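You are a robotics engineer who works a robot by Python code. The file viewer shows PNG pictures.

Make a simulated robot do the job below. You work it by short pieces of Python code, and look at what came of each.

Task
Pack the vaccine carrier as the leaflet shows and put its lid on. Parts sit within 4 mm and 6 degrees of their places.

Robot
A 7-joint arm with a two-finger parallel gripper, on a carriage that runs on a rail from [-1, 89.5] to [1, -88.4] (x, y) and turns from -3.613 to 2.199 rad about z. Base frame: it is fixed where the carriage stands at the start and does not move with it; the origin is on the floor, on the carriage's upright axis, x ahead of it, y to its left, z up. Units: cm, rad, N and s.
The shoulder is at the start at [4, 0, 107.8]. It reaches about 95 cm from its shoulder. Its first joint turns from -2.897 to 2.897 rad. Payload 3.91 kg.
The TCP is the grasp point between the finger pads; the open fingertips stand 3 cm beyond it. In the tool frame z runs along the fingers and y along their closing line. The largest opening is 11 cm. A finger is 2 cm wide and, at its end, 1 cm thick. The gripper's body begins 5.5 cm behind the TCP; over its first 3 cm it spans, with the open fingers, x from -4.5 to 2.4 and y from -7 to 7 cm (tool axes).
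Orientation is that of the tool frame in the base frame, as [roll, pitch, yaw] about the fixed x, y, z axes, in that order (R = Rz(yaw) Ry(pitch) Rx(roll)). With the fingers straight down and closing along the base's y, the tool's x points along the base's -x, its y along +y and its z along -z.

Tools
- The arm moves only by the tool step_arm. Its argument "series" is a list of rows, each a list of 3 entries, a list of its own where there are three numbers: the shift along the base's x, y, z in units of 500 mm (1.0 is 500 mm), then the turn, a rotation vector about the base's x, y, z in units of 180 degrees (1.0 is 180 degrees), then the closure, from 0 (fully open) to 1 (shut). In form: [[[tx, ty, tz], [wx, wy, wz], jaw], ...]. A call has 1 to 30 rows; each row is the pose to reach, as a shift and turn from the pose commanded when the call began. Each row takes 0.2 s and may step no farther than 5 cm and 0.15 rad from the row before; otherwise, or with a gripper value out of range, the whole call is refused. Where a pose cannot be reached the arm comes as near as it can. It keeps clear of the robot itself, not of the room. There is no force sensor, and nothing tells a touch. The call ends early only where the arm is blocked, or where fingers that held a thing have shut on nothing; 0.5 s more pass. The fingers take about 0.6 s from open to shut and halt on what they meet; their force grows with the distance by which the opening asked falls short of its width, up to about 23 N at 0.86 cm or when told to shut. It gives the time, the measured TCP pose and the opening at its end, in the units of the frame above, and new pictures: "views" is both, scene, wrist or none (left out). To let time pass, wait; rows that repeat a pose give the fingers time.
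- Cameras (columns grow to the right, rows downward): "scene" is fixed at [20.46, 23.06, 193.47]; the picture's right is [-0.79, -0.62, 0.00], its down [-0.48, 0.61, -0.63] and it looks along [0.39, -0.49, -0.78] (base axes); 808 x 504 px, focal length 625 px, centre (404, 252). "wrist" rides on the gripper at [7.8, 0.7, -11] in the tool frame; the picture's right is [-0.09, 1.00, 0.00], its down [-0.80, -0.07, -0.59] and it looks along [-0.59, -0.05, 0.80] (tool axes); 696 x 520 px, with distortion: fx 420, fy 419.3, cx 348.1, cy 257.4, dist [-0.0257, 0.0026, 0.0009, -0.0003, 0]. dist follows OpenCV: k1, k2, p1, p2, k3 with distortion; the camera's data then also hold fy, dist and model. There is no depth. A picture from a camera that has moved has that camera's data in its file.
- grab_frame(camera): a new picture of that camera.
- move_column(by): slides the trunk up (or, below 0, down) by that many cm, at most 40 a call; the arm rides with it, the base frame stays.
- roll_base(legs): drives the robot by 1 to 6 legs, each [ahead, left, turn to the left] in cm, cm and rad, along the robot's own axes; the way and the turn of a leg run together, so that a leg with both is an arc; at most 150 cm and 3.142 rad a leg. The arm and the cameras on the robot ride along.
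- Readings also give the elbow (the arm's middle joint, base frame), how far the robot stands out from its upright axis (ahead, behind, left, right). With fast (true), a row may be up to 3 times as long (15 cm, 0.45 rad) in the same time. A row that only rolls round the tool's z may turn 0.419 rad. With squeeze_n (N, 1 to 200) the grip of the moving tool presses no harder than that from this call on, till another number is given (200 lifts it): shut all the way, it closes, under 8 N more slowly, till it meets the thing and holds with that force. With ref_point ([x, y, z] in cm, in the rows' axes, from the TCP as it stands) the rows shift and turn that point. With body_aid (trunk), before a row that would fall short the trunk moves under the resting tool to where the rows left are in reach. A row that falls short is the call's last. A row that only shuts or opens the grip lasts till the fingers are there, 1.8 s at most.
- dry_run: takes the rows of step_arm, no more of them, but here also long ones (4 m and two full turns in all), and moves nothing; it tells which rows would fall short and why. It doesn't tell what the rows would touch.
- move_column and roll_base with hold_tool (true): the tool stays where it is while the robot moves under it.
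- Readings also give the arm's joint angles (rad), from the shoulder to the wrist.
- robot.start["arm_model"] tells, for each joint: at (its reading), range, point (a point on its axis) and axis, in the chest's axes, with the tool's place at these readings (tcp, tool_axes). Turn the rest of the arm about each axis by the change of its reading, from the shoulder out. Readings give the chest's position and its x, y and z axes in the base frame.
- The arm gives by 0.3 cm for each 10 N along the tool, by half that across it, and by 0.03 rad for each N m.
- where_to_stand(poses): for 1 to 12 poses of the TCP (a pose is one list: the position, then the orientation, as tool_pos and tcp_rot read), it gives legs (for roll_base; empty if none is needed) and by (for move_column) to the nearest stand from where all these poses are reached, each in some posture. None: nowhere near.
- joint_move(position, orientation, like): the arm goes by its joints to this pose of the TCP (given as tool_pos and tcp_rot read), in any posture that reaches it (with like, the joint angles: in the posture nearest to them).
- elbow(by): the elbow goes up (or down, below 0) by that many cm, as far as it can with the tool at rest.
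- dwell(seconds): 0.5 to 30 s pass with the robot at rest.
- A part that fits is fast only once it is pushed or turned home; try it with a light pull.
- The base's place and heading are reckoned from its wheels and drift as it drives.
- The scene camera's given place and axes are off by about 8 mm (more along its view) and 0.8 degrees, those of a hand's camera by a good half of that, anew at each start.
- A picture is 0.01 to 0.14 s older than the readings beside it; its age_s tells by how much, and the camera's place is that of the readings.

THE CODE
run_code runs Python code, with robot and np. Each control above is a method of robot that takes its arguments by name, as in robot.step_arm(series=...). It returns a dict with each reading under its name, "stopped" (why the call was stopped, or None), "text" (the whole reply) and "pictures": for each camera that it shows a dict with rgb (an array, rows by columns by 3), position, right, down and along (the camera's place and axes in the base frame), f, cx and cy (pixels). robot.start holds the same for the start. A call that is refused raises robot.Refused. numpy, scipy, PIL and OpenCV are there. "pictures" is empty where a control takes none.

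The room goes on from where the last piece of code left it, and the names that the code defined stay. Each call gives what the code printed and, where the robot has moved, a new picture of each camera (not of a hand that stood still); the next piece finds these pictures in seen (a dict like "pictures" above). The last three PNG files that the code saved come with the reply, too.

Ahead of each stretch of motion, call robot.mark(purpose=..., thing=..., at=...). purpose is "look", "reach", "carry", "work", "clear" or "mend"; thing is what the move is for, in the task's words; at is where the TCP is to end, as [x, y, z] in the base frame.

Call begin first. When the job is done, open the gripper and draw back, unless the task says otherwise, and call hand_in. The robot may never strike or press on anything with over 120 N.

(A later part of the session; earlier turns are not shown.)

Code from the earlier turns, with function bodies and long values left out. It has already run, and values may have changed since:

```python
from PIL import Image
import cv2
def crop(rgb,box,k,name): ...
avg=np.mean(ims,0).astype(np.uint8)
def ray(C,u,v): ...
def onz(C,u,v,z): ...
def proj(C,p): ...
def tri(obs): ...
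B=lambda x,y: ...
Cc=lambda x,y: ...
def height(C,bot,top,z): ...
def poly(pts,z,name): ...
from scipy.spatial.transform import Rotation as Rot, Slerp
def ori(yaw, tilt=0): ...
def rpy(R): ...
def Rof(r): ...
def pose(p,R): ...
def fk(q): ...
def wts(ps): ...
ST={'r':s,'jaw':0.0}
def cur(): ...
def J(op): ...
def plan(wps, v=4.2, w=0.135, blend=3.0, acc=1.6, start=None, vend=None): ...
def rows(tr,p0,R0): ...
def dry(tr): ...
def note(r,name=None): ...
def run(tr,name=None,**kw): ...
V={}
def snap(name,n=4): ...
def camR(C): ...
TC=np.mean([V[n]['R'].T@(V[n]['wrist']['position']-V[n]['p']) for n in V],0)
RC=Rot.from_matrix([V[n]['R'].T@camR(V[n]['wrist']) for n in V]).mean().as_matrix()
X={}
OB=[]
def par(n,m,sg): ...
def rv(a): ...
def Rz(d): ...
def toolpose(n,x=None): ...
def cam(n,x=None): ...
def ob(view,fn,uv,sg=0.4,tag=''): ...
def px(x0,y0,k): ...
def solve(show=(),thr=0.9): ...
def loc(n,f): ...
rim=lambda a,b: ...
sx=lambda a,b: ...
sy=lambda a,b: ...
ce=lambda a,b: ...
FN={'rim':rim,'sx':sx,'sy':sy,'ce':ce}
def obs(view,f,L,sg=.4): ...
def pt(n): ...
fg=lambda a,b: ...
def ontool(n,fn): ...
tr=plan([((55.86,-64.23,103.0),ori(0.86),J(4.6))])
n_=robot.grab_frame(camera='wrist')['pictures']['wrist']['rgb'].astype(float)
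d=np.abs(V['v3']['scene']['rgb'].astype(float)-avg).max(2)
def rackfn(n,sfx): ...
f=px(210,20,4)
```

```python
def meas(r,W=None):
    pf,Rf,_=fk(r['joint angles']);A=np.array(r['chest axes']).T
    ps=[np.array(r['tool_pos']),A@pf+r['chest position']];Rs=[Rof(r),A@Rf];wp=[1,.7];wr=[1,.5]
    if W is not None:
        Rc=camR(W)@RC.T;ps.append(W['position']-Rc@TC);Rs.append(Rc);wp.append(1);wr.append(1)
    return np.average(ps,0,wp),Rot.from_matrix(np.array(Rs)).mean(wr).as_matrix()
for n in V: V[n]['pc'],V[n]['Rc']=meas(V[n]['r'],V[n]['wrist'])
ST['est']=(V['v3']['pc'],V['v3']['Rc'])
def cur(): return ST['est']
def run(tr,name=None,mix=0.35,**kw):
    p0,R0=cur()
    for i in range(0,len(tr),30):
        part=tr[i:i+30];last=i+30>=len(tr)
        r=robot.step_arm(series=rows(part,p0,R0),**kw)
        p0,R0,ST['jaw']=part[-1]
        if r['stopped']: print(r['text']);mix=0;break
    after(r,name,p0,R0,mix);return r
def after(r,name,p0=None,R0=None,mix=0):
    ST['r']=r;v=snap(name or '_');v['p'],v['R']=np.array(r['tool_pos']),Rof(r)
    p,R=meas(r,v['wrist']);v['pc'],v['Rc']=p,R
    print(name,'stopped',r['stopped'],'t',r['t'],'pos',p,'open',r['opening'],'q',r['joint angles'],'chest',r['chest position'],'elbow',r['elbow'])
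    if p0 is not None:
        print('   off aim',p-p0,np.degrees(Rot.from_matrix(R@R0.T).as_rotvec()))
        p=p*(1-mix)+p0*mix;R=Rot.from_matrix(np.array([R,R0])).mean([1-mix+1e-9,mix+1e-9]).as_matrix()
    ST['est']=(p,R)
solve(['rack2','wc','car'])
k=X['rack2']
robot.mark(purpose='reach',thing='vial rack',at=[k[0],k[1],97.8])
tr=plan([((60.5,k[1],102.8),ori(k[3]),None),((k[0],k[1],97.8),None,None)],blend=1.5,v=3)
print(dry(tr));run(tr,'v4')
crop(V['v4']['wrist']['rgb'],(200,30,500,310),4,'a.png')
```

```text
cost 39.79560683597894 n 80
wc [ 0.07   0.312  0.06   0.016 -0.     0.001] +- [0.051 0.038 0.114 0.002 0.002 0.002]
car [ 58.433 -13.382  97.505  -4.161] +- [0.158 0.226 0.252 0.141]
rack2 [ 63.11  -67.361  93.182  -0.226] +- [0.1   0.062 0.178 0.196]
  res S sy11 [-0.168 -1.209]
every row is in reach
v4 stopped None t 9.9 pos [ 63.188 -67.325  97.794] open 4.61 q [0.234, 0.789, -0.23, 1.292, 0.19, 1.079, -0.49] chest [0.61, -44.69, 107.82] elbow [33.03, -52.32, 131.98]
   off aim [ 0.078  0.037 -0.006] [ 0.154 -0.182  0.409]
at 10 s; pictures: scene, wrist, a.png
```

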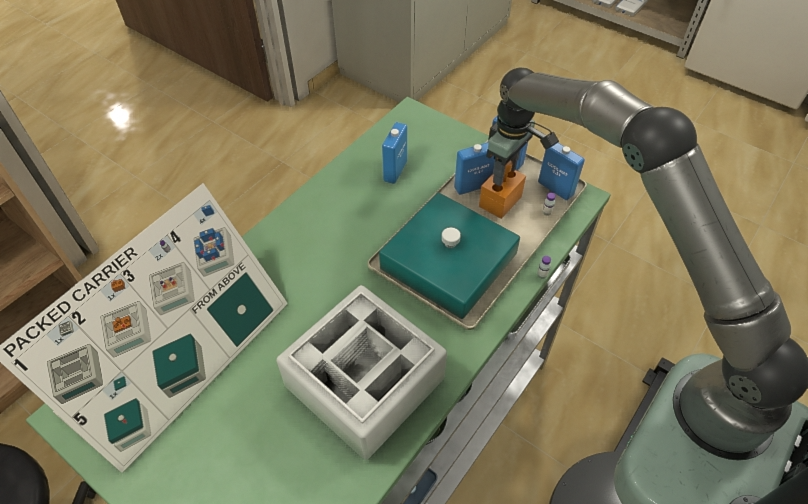

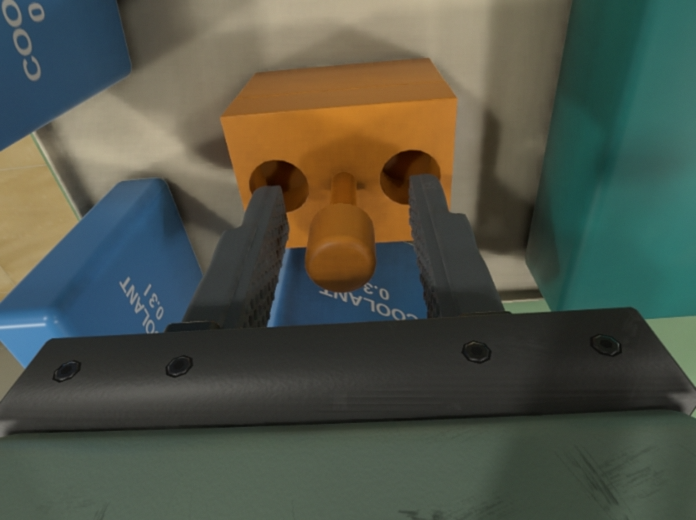

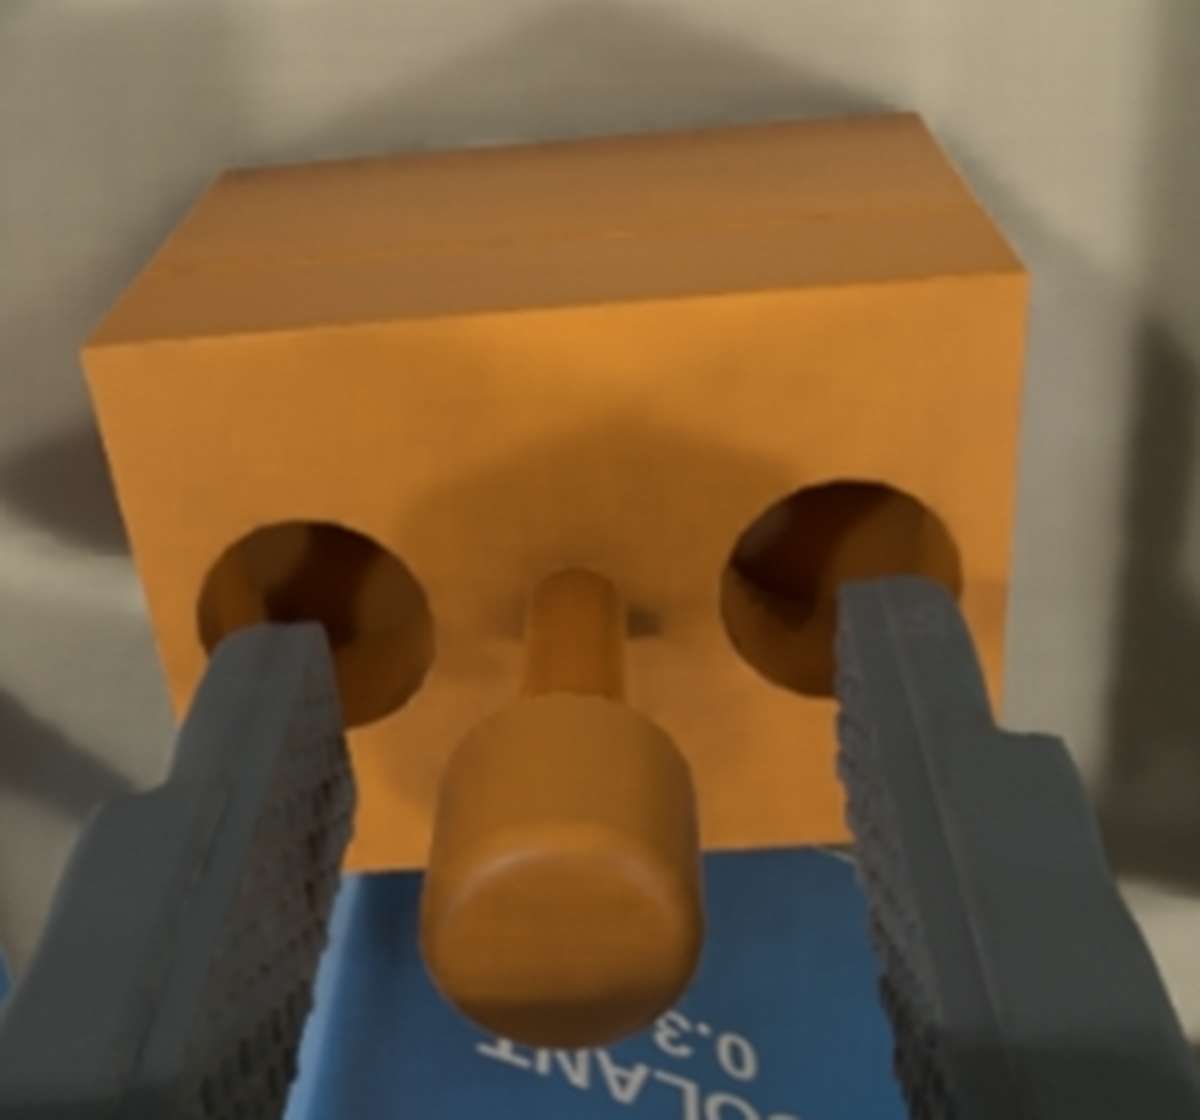

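```python
obs('v4',px(200,30,4),[('rb2',-1,-1,225,172),('rb2',-1,1,917,110),('rt2',-1,-1,81,350),('rt2',-1,1,1030,272),('rh2',0,1,842,592),('rh2',0,-1,318,628)])
ob('v4',FN['rk2'](0,0),px(200,30,4)(562,943),1.0,'knob')
solve(['rack2','wc','car','rd','cd','fg','e_v4'])
p,R=toolpose('v4');print(R.T@(FN['rk2'](0,0)(X)-p))
```

```text
cost 44.309443830386634 n 87
wc [0.056 0.326 0.064 0.016 0.001 0.002] +- [0.047 0.032 0.114 0.001 0.002 0.002]
car [ 58.486 -13.291  97.388  -4.168] +- [0.151 0.196 0.239 0.138]
cd [8.516 5.027 4.512 3.239 4.5   0.794 8.646] +- [0.05  0.031 0.028 0.026 0.03  0.038 0.357]
rd [3.074 4.394 2.707 5.57  6.911] +- [0.016 0.021 0.016 0.048 0.055]
fg [0.946 5.563 2.998] +- [0.012 0.022 0.096]
rack2 [ 63.164 -67.412  93.075  -0.206] +- [0.074 0.044 0.15  0.146]
e_v4 [-0.016  0.04   0.018  0.    -0.    -0.   ] +- [0.044 0.042 0.048 0.001 0.001 0.001]
  res S sy11 [-0.161 -1.211]
[ 0.006 -0.124 -0.833]
at 10 s; pictures: none, as the robot has not moved
```

```python
def grip(j,name=None,dp=(0,0,0),n=1,**kw):
    p,R=cur();return run([(p+dp,R,j)]*n,name,**kw)
robot.mark(purpose='reach',thing='vial rack',at=[63.16,-67.4,97.8])
r=grip(1.0,'v5',squeeze_n=25)
assert 1.4<r['opening']<2.4
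c=X['car'];p,R=cur()
robot.mark(purpose='carry',thing='vial rack',at=[c[0],c[1],100.4])
tr=plan([((p[0]-.3,p[1],106),None,None),((61.5,-52,111.6),ori(-2),None),((c[0],c[1]-2,111.6),ori(c[3]),None),((c[0],c[1],110.2),None,None)],blend=2.5)
print(len(tr),dry(tr));run(tr,'v6')
crop(V['v6']['wrist']['rgb'],(120,0,580,260),3,'a.png')
crop(V['v6']['scene']['rgb'],(280,255,445,430),7,'b.png')
```

```text
v5 stopped None t 10.4 pos [ 63.129 -67.349  97.79 ] open 2.12 q [0.234, 0.789, -0.232, 1.292, 0.192, 1.079, -0.485] chest [0.62, -44.7, 107.82] elbow [33.03, -52.32, 131.98]
   off aim [-0.031 -0.011 -0.006] [ 0.076 -0.097 -0.221]
18 every row is in reach
v6 stopped None t 14.5 pos [ 58.42  -13.142 110.273] open 2.12 q [-0.606, 0.668, -0.136, 1.14, 0.087, 1.337, 0.548] chest [0.62, -44.7, 107.82] elbow [26.49, -30.24, 135.25]
   off aim [-0.067  0.149  0.073] [ 0.063 -0.088  0.268]
at 14 s; pictures: scene, wrist, a.png, b.png
```

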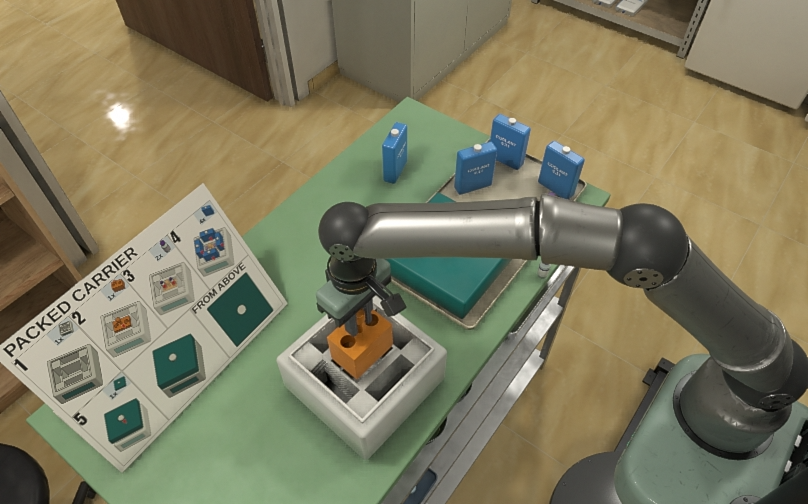

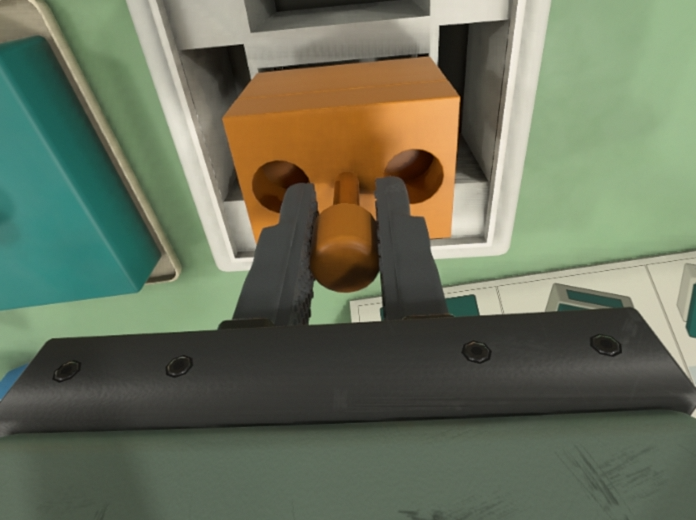

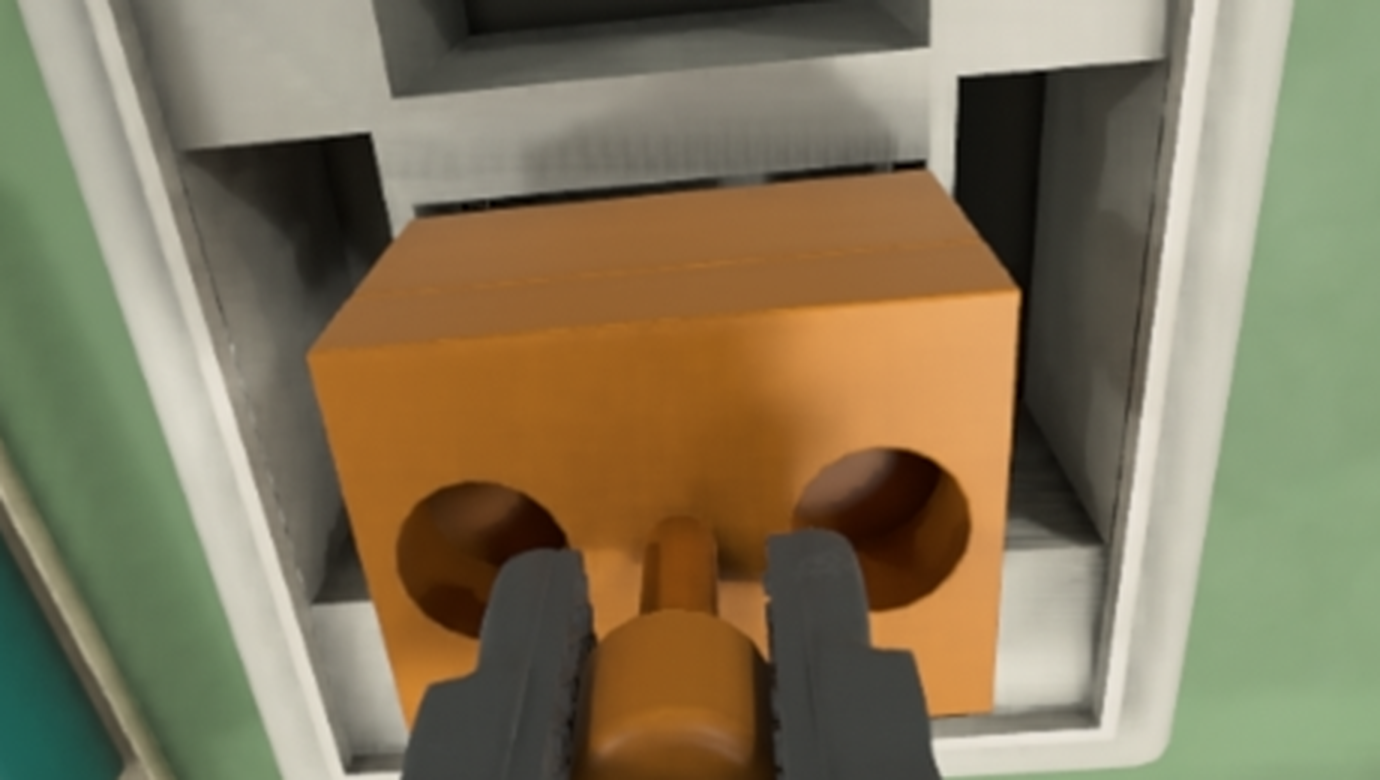

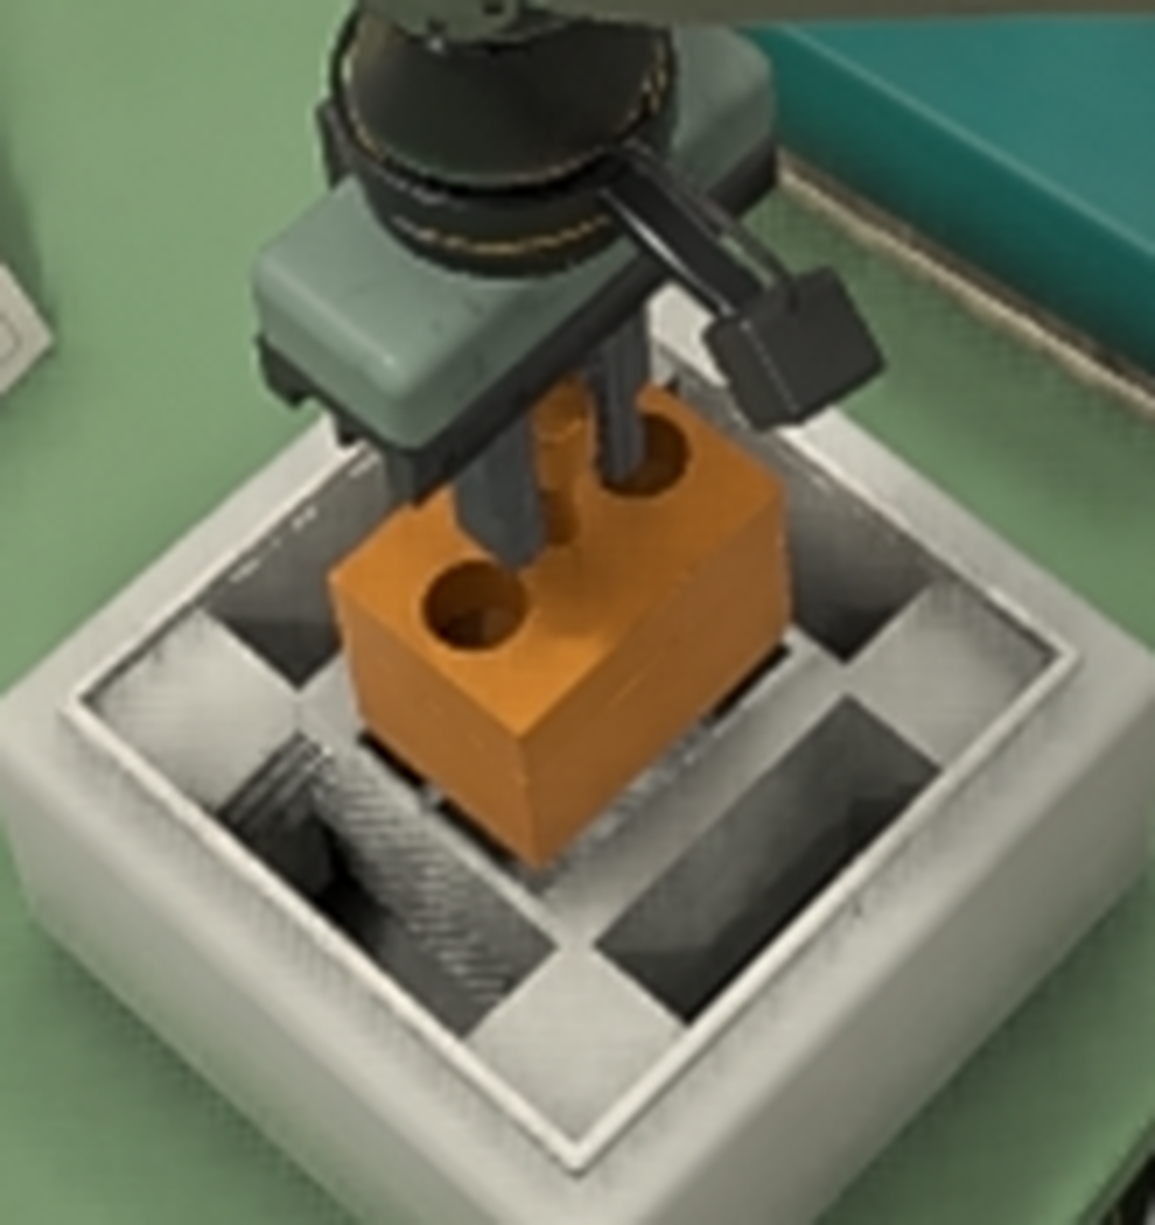

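```python
def loc(n,f): return lambda x:x[n][:3]+(Rz(x[n][3]) if len(x[n])==4 else rv([x[n][4],x[n][5],0])@Rz(x[n][3]))@np.array(f(x),float)
par('rack3',[58.5,-13.2,105.6,-4,0,0],np.array([5,5,5,5,.01,.01]));rackfn('rack3','3')
f=px(120,0,3)
obs('v6',f,[('sx',-1,-1,391,98),('sx',-1,1,930,45),('sy',-1,-1,371,131),('sy',-1,1,958,77),('ce',-1,-1,413,205),('ce',-1,1,926,159),('rim',1,1,1101,726),('rim',1,-1,345,774),
  ('rb3',-1,-1,415,219),('rb3',-1,1,928,169),('rt3',-1,-1,307,354),('rt3',-1,1,1020,289),('rt3',1,1,993,712),('rh3',0,1,882,532)])
for b,uv in((-1,(469,36)),):
    ob('v6',loc('car',lambda x:(-x['cd'][1],-x['cd'][2],-x['cd'][6])),f(*uv),.7,'floor')
obs('S',px(280,255,7),[('rt3',1,1,328,578),('rt3',-1,1,524,738),('rt3',-1,-1,785,486),('rb3',-1,1,537,875),('rb3',-1,-1,791,625),('rh3',0,1,475,605)],.35)
solve(['rack3','wc','car','rd','cd','e_v6'])
for a,b in((-1,-1),(-1,1),(1,1),(1,-1)): print(a,b,Rz(-X['car'][3])@(FN['ce'](a,b)(X)-FN['rb3'](a,b)(X)))
print(toolpose('v6')[0],cur()[0])
```

```text
cost 68.12390994573673 n 108
wc [0.058 0.321 0.061 0.016 0.001 0.002] +- [0.045 0.028 0.113 0.001 0.002 0.002]
car [ 58.584 -13.284  97.36   -4.222] +- [0.078 0.06  0.169 0.094]
cd [8.531 5.024 4.525 3.261 4.517 0.775 8.591] +- [0.032 0.02  0.018 0.017 0.02  0.033 0.214]
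rd [3.075 4.384 2.709 5.562 6.939] +- [0.011 0.013 0.011 0.043 0.044]
rack3 [ 58.347 -13.159 105.597  -3.938  -0.004   0.001] +- [0.07  0.058 0.136 0.142 0.003 0.003]
e_v6 [-0.025 -0.    -0.014  0.    -0.    -0.   ] +- [0.053 0.057 0.049 0.001 0.001 0.001]
  res v1 ce1-1 [-0.528  0.938]
  res S sy11 [-0.161 -1.32 ]
  res v6 rb3-1-1 [-1.492  0.275]
  res v6 rb3-11 [1.599 0.209]
-1 -1 [ 0.043 -0.194 -1.321]
-1 1 [ 0.087  0.072 -1.282]
1 1 [ 0.459  0.042 -1.277]
1 -1 [ 0.415 -0.224 -1.316]
[ 58.395 -13.142 110.259] [ 58.443 -13.194 110.247]
at 14 s; pictures: none, as the robot has not moved
```

```python
def onplane(C,uv,p0,n):
    o,d=ray(C,*uv);return o+d*((p0-o)@n)/(d@n)
c=X['car'];Q=Rz(c[3]);f=px(320,0,4)
print(onplane(cam('v1'),f(560,632),FN['ce'](1,0)(X),Q[:,0]))
print(onplane(cam('v1'),f(230,680),FN['sy'](1,-1)(X),Q[:,0]))
crop(np.clip((V['v1']['wrist']['rgb'].astype(float)-20)*1.8,0,255).astype(np.uint8),(350,95,550,225),6,'a.png')
```

```text
[ 61.945 -12.045  88.774]
[ 62.611 -20.198  88.668]
at 14 s; pictures: a.png
```

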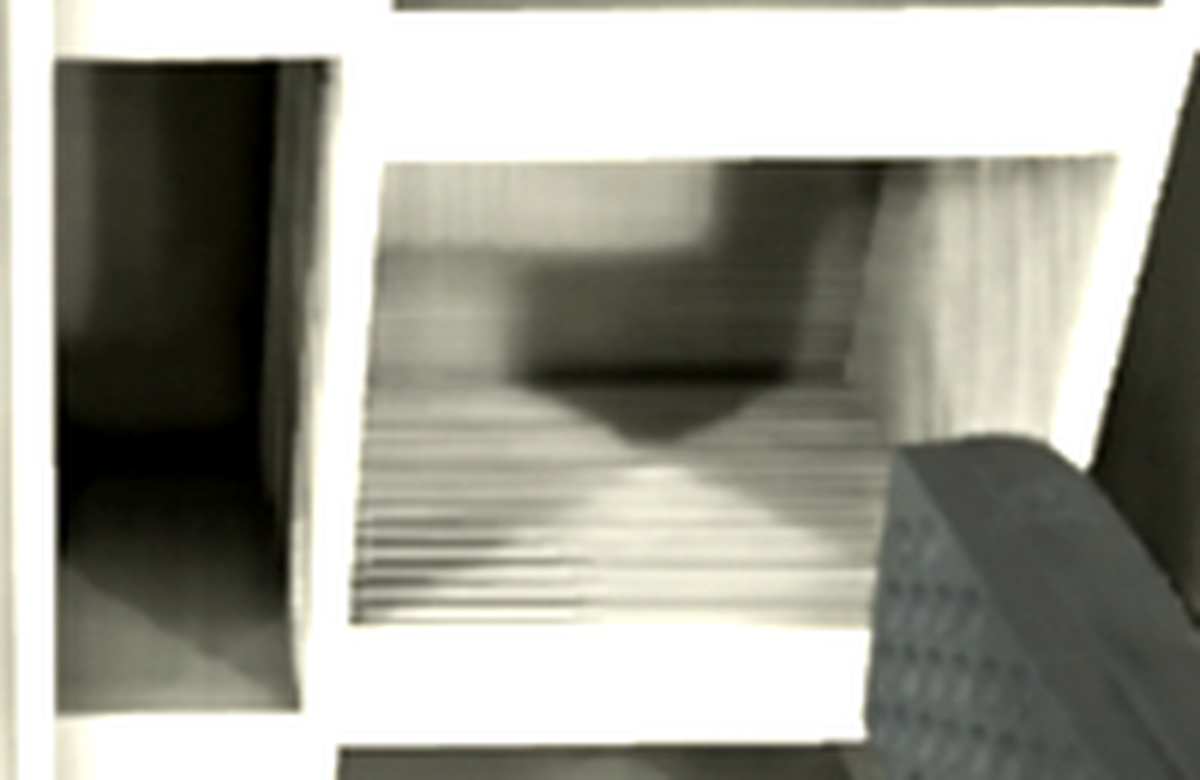

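```python
def hsvmask(rgb,h0,h1,s0=120):
    h=cv2.cvtColor(rgb,cv2.COLOR_RGB2HSV);return (h[...,0]>=h0)&(h[...,0]<=h1)&(h[...,1]>s0)&(h[...,2]>25)
def slip(a,b,h0,h1,s0=120,box=(200,0,500,320)):
    x0,y0,x1,y1=box
    m=[hsvmask(V[n]['wrist']['rgb'],h0,h1,s0)[y0:y1,x0:x1] for n in(a,b)]
    return (m[0]^m[1]).sum()/m[0].sum()
p,R=cur();d=Q@np.array([0.25,-0.076,0]);R2=Rz(-0.25)@R
tgt=p+d;tgt[2]=100.35
robot.mark(purpose='carry',thing='vial rack',at=list(tgt))
run(plan([(p+d+[0,0,-.5],R2,None),(p+d+[0,0,-2.2],None,None)],v=.7,blend=.2,acc=.7),'v7')
e=slip('v6','v7',5,22,150);print('slip',e)
if e<0.02 and abs(V['v7']['pc'][2]-(p[2]-2.2))<.25:
    run(plan([(cur()[0]*[1,1,0]+[0,0,100.35],None,None)],v=2,acc=1,vend=.4),'v8');print(slip('v6','v8',5,22,150))
crop(V['v8' if 'v8' in V else 'v7']['wrist']['rgb'],(120,0,580,320),3,'a.png')
```

```text
v7 stopped None t 15.7 pos [ 58.68  -13.234 108.764] open 2.13 q [-0.604, 0.682, -0.138, 1.157, 0.087, 1.304, 0.553] chest [0.57, -44.69, 107.84] elbow [26.89, -30.08, 134.82]
   off aim [-0.007  0.054  0.717] [-0.121 -0.225 -0.179]
slip 0.07371474918891939
at 16 s; pictures: scene, wrist, a.png
```

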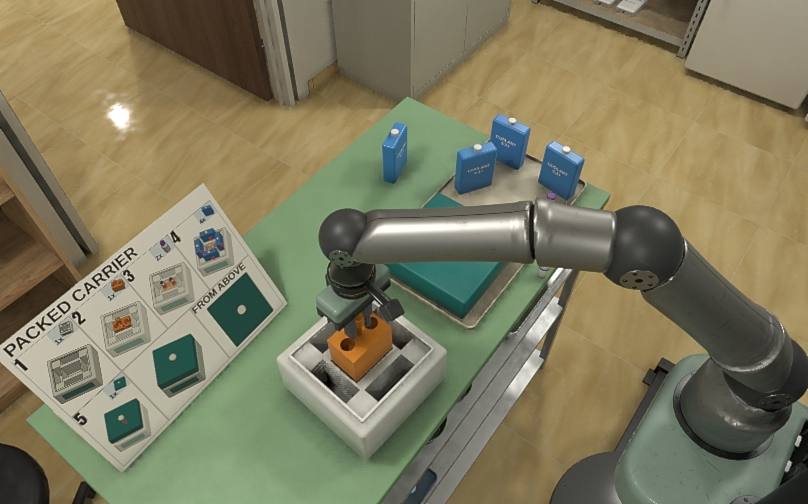

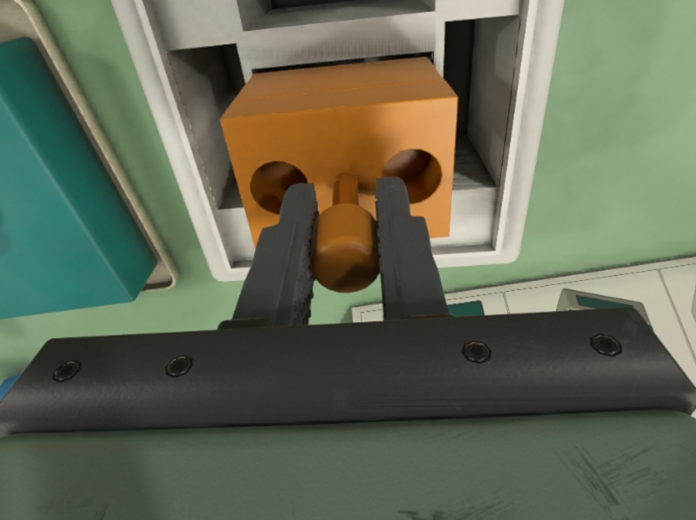

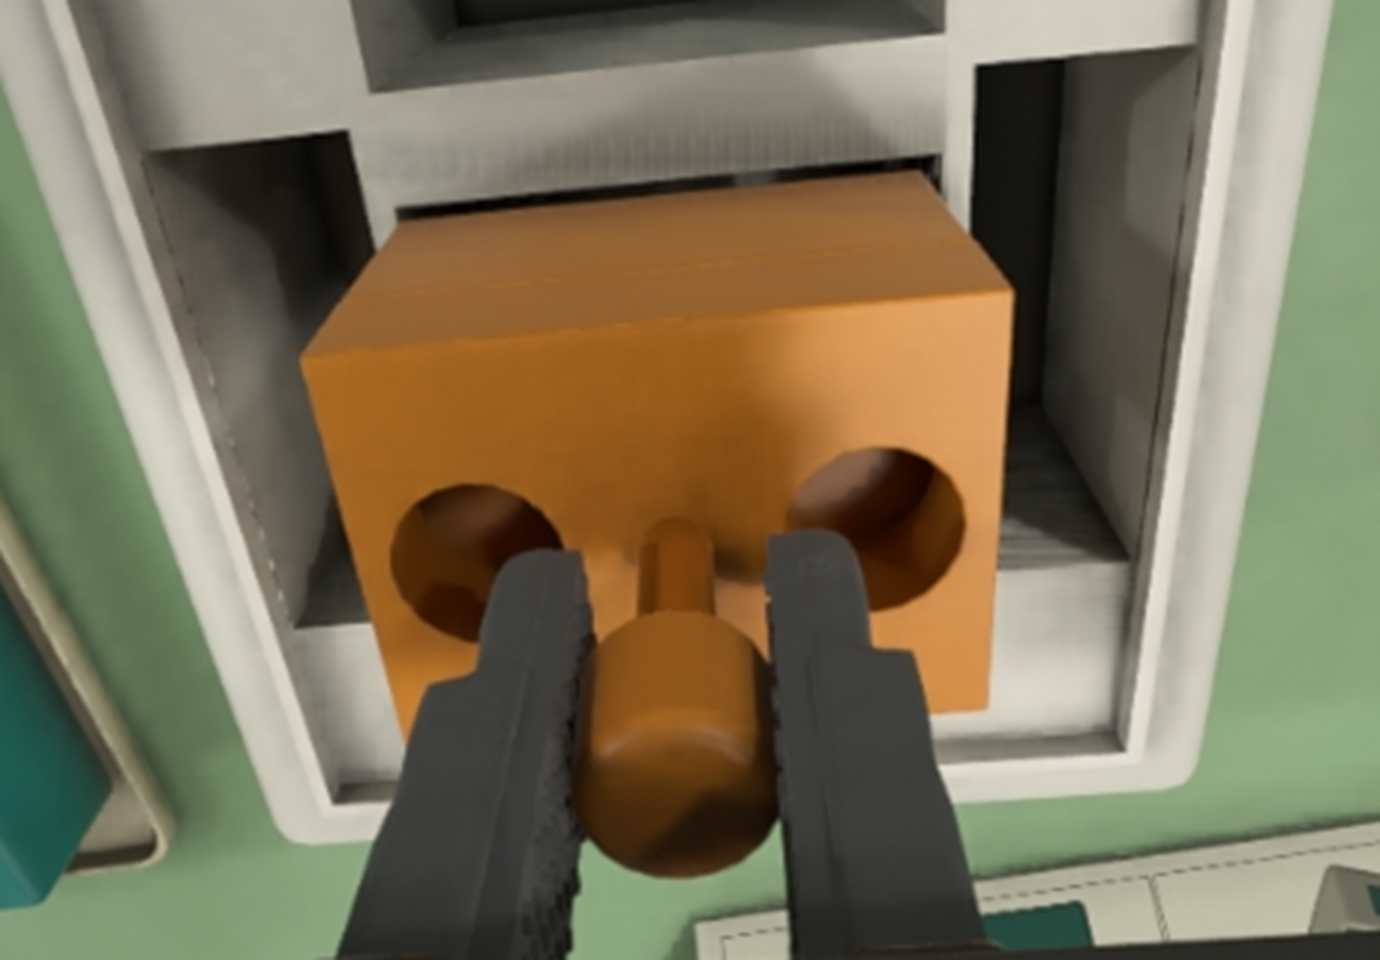

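```python
def two(n,boxes,k,name,cam_='wrist'):
    ims=[]
    for m in n:
        ims.append(np.hstack([np.array(Image.fromarray(V[m][cam_]['rgb']).crop(b).resize(((b[2]-b[0])*k,(b[3]-b[1])*k),Image.BICUBIC)) for b in boxes]))
    Image.fromarray(np.vstack(ims)).save(name)
two(['v6','v7'],[(235,55,275,90),(410,40,450,75)],14,'a.png')
two(['v6','v7'],[(315,320,405,390)],9,'b.png','scene')
```

```text
at 16 s; pictures: a.png, b.png
```

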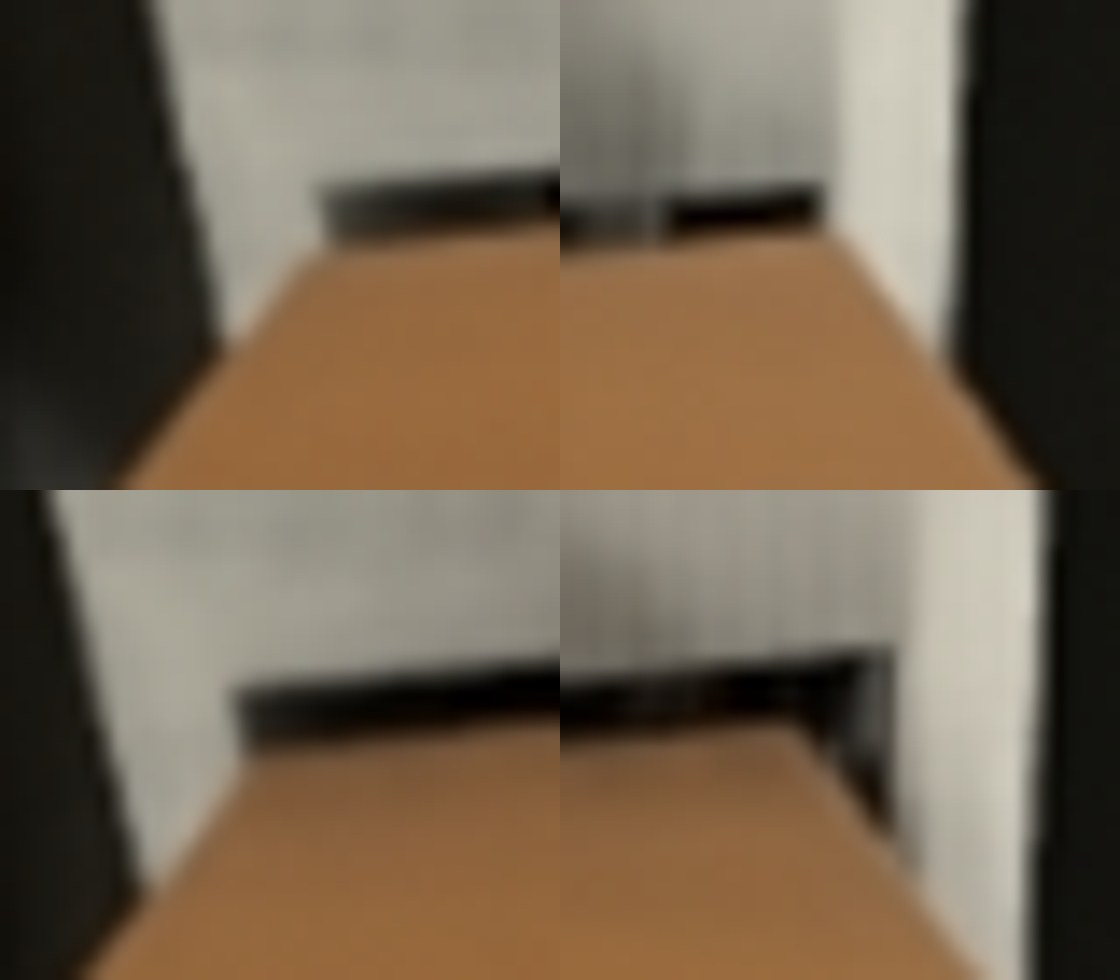

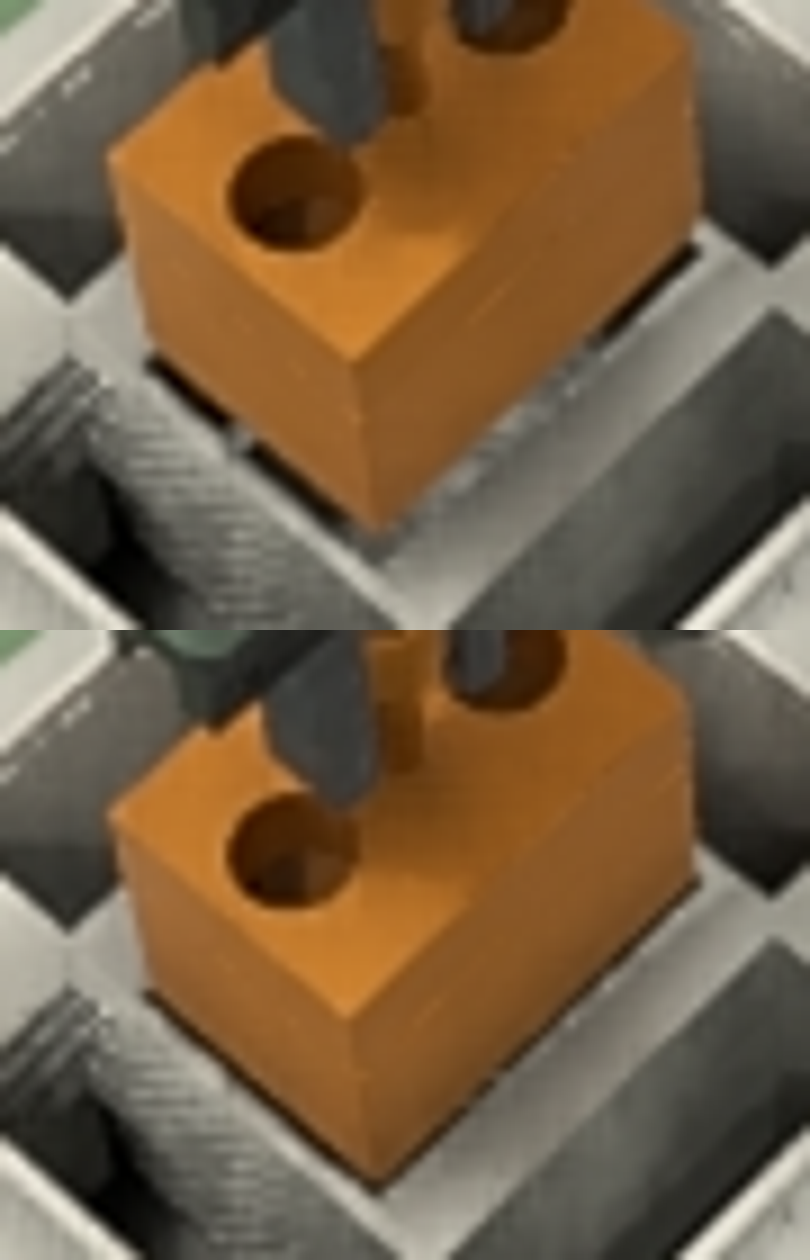

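```python
OB[:]=[o for o in OB if not(o[0]=='v6' and o[4] in('rb3-1-1','rb3-11'))]
a=px(235,55,14);b=px(410,40,14)
obs('v6',a,[('rb3',-1,-1,313,250)]);obs('v6',b,[('rb3',-1,1,270,222)])
par('rack4',[58.6,-13.3,104.3,-4,0,0],np.array([5,5,5,5,.03,.03]));rackfn('rack4','4')
obs('v7',a,[('rb4',-1,-1,255,265),('ce',-1,-1,228,198)]);obs('v7',b,[('rb4',-1,1,230,230),('ce',-1,1,335,160)])
f=px(120,0,3)
obs('v7',f,[('sx',-1,-1,370,94),('sx',-1,1,945,33),('sy',-1,-1,347,128),('sy',-1,1,975,66),('rim',1,1,1126,752),('rim',1,-1,332,804),('rt4',-1,-1,301,358),('rt4',-1,1,1014,289),('rt4',1,1,988,709),('rh4',0,1,876,532)])
obs('S',px(315,320,9),[('rt4',1,1,107,188),('rt4',-1,1,349,392),('rt4',-1,-1,688,70),('rb4',-1,1,372,552),('rh4',0,1,292,222)],.35)
solve(['rack3','rack4','wc','car','rd','cd','e_v7'])
for sfx in '34':
  for a,b in((-1,-1),(-1,1),(1,1),(1,-1)): print(a,b,Rz(-X['car'][3])@(FN['ce'](a,b)(X)-FN['rb'+sfx](a,b)(X)))
print(toolpose('v6')[0],toolpose('v7')[0],cur()[0])
```

```text
cost 77.25849629622776 n 127
wc [0.061 0.318 0.062 0.015 0.    0.002] +- [0.044 0.026 0.113 0.001 0.001 0.001]
car [ 58.584 -13.308  97.388  -4.26 ] +- [0.065 0.045 0.155 0.085]
cd [8.527 5.014 4.524 3.265 4.519 0.766 8.603] +- [0.029 0.018 0.017 0.015 0.018 0.03  0.212]
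rd [3.073 4.379 2.706 5.555 6.937] +- [0.01  0.012 0.01  0.043 0.04 ]
rack3 [ 58.342 -13.18  105.623  -3.962  -0.006   0.003] +- [0.059 0.044 0.13  0.137 0.003 0.003]
rack4 [ 58.647 -13.295 104.112  -4.436  -0.026   0.001] +- [0.06  0.044 0.131 0.136 0.003 0.003]
e_v7 [-0.005  0.026 -0.006  0.    -0.     0.001] +- [0.041 0.043 0.041 0.001 0.001 0.001]
  res v1 ce1-1 [-0.598  1.013]
  res S sy11 [-0.171 -1.406]
  res v6 rb3-11 [1.401 0.378]
  res S rb4-11 [0.817 0.816]
-1 -1 [ 0.052 -0.19  -1.333]
-1 1 [ 0.097  0.09  -1.278]
1 1 [ 0.482  0.058 -1.264]
1 -1 [ 0.436 -0.222 -1.319]
-1 -1 [-0.244  0.011  0.098]
-1 1 [-0.271  0.294  0.326]
1 1 [0.113 0.313 0.322]
1 -1 [0.14  0.03  0.094]
[ 58.399 -13.167 110.261] [ 58.675 -13.208 108.758] [ 58.682 -13.253 108.513]
at 16 s; pictures: none, as the robot has not moved
```

```python
ST['est']=(np.array([58.687,-13.288,108.047]),R2)
p,R=cur()
robot.mark(purpose='mend',thing='vial rack',at=[58.67,-13.22,109.1])
run(plan([(p+[-0.02,.05,1.05],None,None)],v=.7,acc=.7),'v8')
two(['v6','v8'],[(235,55,275,90),(410,40,450,75)],14,'a.png')
crop(V['v8']['wrist']['rgb'],(120,0,580,320),3,'b.png')
```

```text
v8 stopped None t 16.5 pos [ 58.695 -13.328 109.064] open 2.13 q [-0.6, 0.679, -0.136, 1.152, 0.089, 1.312, 0.552] chest [0.62, -44.7, 107.81] elbow [26.94, -29.85, 135.04]
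   off aim [ 0.028 -0.09  -0.033] [ 0.068 -0.048 -0.259]
at 17 s; pictures: scene, wrist, a.png, b.png
```

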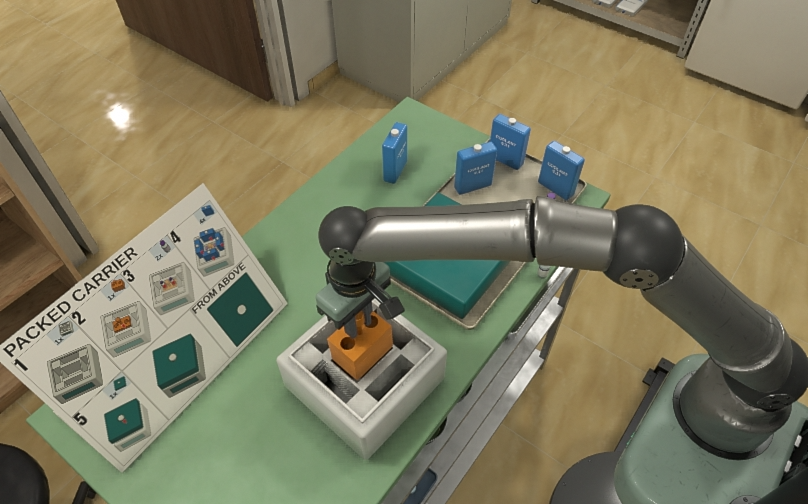

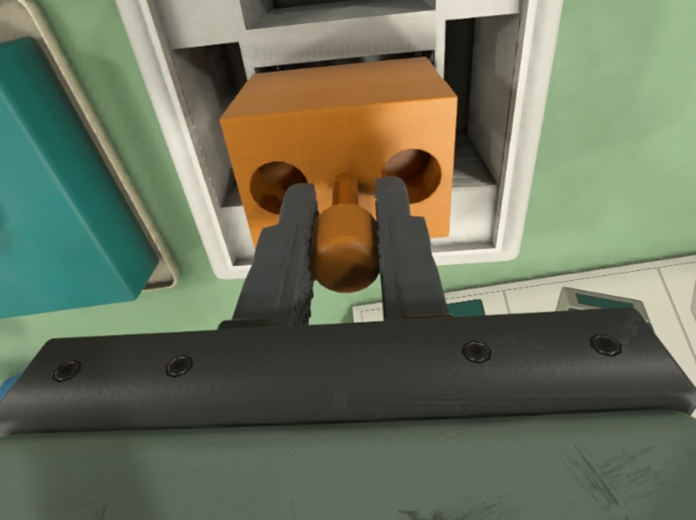

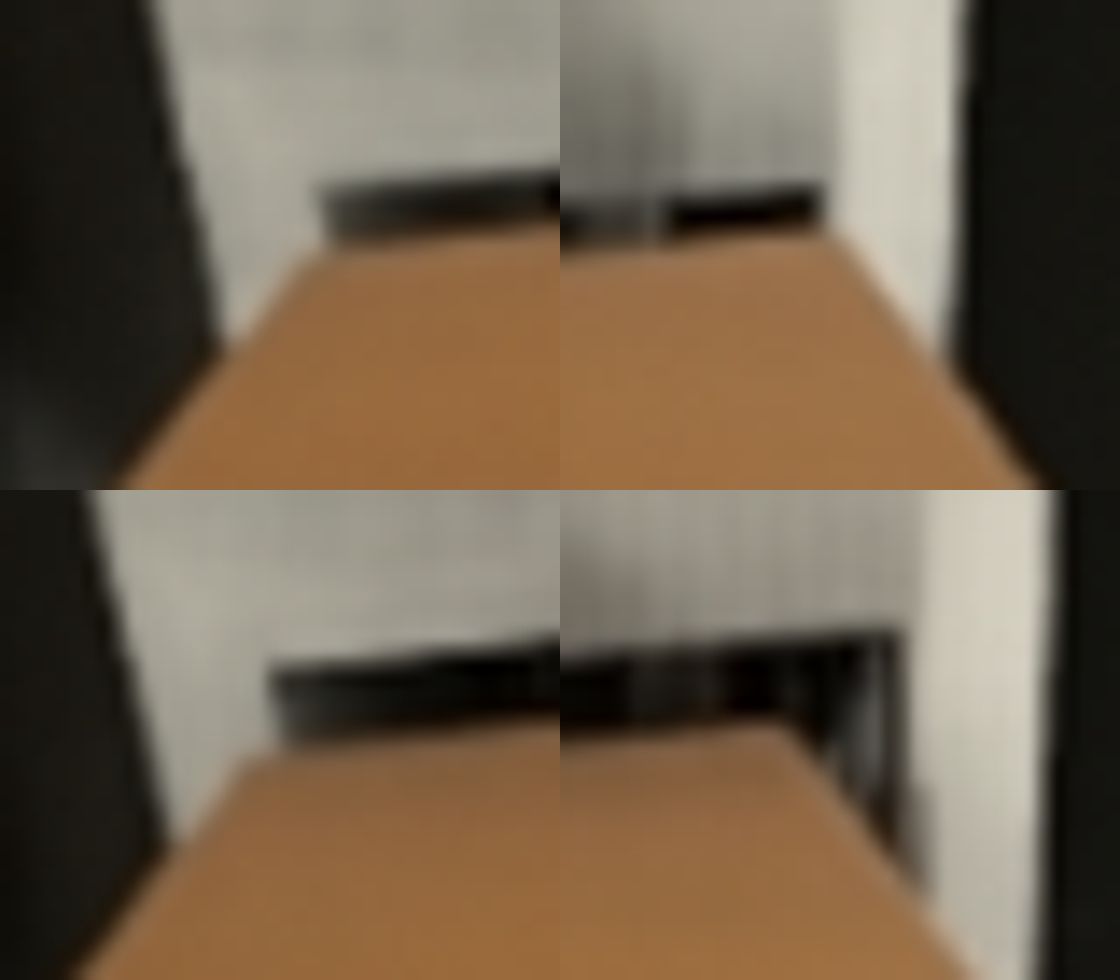

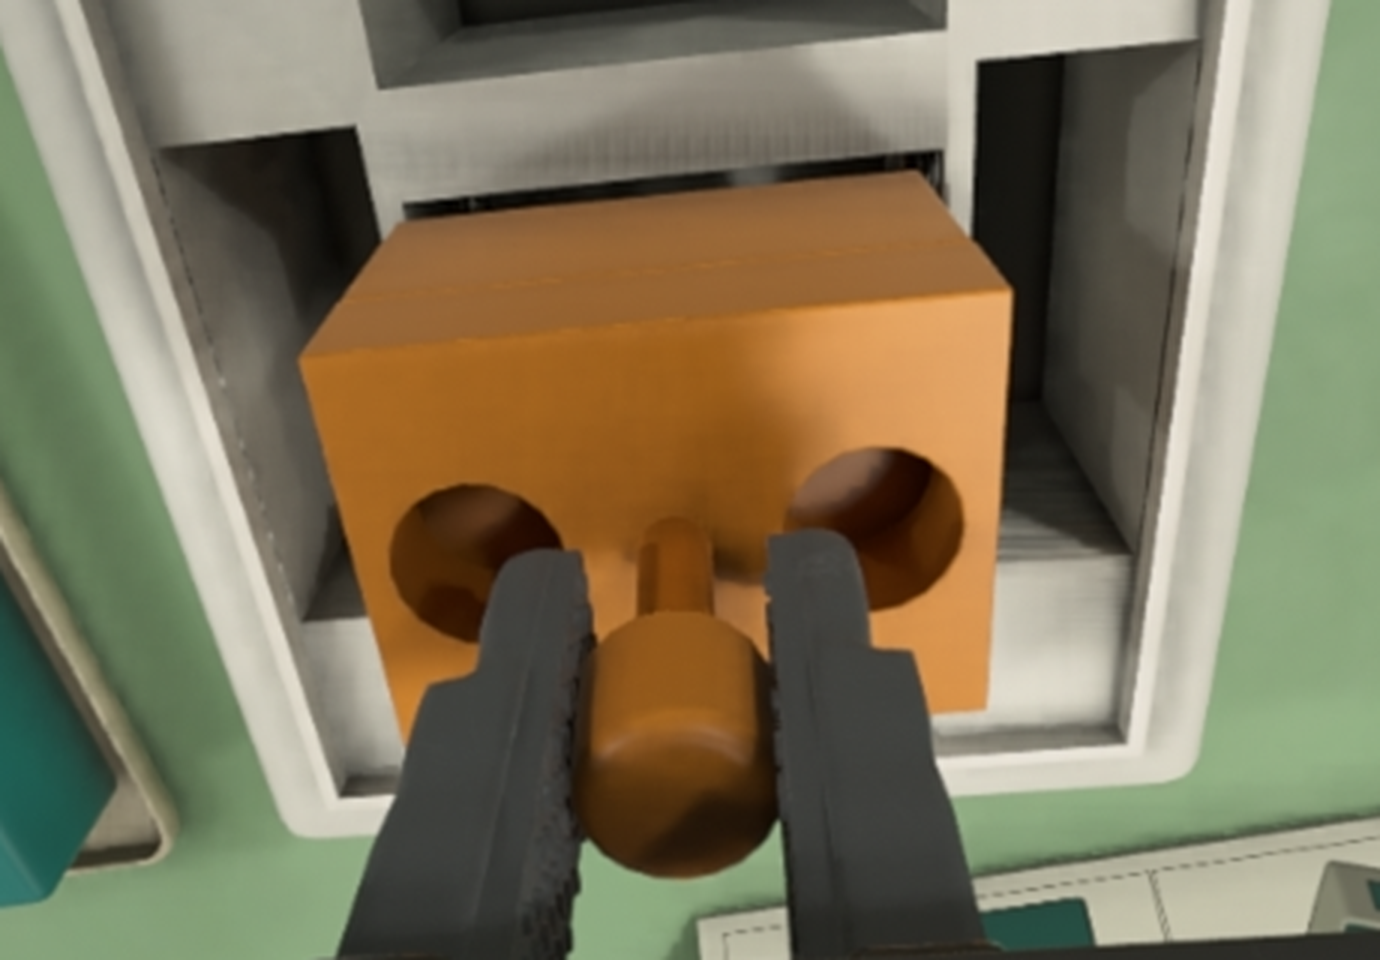

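```python
p,R=cur()
robot.mark(purpose='mend',thing='vial rack',at=[58.62,-13.3,108.95])
run(plan([(p+[-0.06,0,-0.05],rv(Q@[0.023,0,0])@R,None)],v=.7,acc=.7),'v9',mix=.7)
two(['v8','v9'],[(235,55,275,90),(410,40,450,75)],14,'a.png')
```

```text
v9 stopped None t 17.2 pos [ 58.525 -13.262 109.082] open 2.13 q [-0.593, 0.67, -0.129, 1.168, 0.103, 1.3, 0.545] chest [0.63, -44.68, 107.82] elbow [26.88, -30.35, 135.1]
   off aim [-0.1    0.034  0.056] [-0.211  0.294 -0.035]
at 17 s; pictures: scene, wrist, a.png
```

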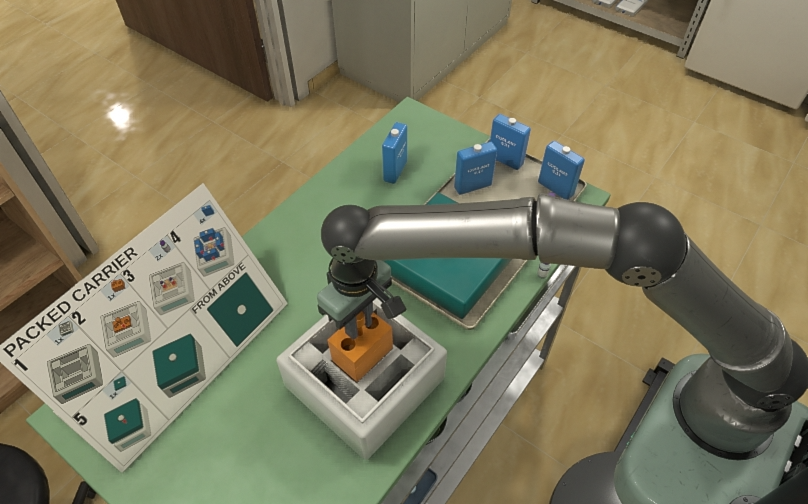

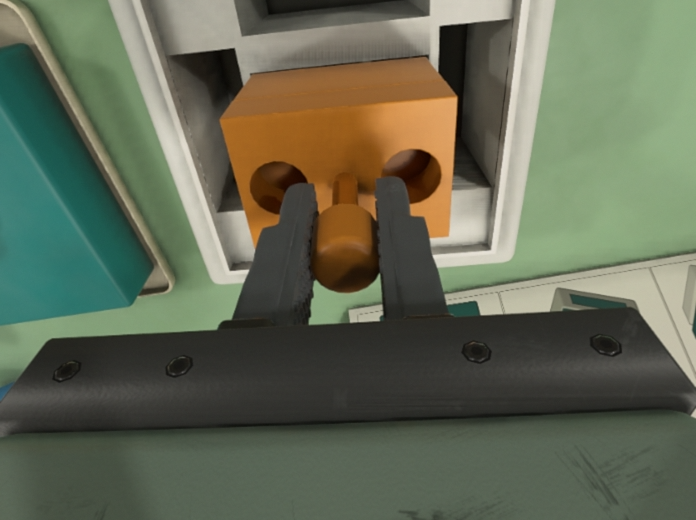

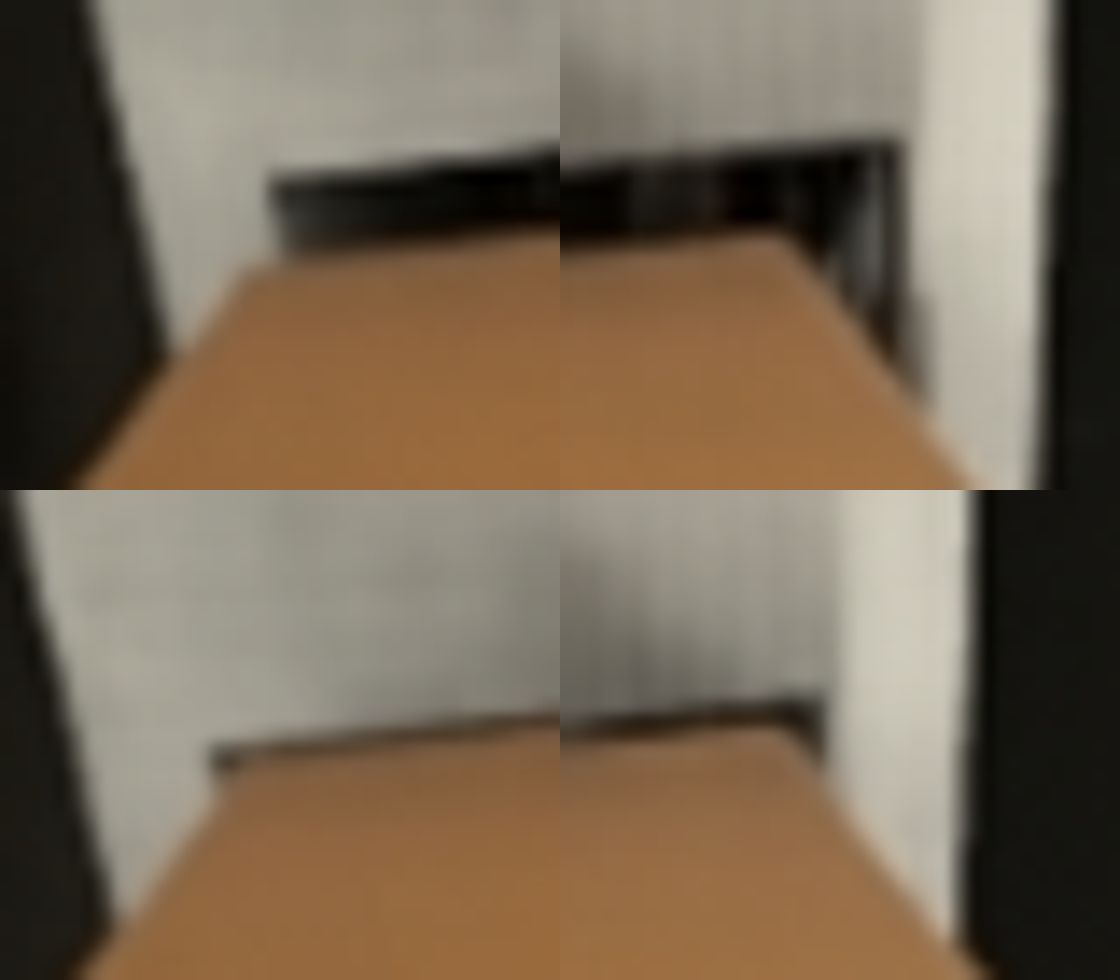

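```python
p,R=cur()
robot.mark(purpose='carry',thing='vial rack',at=[58.7,-13.3,100.35])
run(plan([(p+[0.1,0,-0.1],None,None),(p+[0.1,0,-0.75],None,None)],v=.3,acc=.4,blend=.05),'v10',mix=.85)
two(['v9','v10'],[(235,55,275,90),(410,40,450,75)],14,'a.png')
```

```text
v10 stopped None t 18.1 pos [ 58.691 -13.263 108.305] open 2.13 q [-0.592, 0.681, -0.127, 1.171, 0.103, 1.288, 0.543] chest [0.62, -44.69, 107.82] elbow [26.82, -29.87, 135.02]
   off aim [-0.004  0.023  0.013] [-0.15   0.259 -0.006]
at 18 s; pictures: scene, wrist, a.png
```

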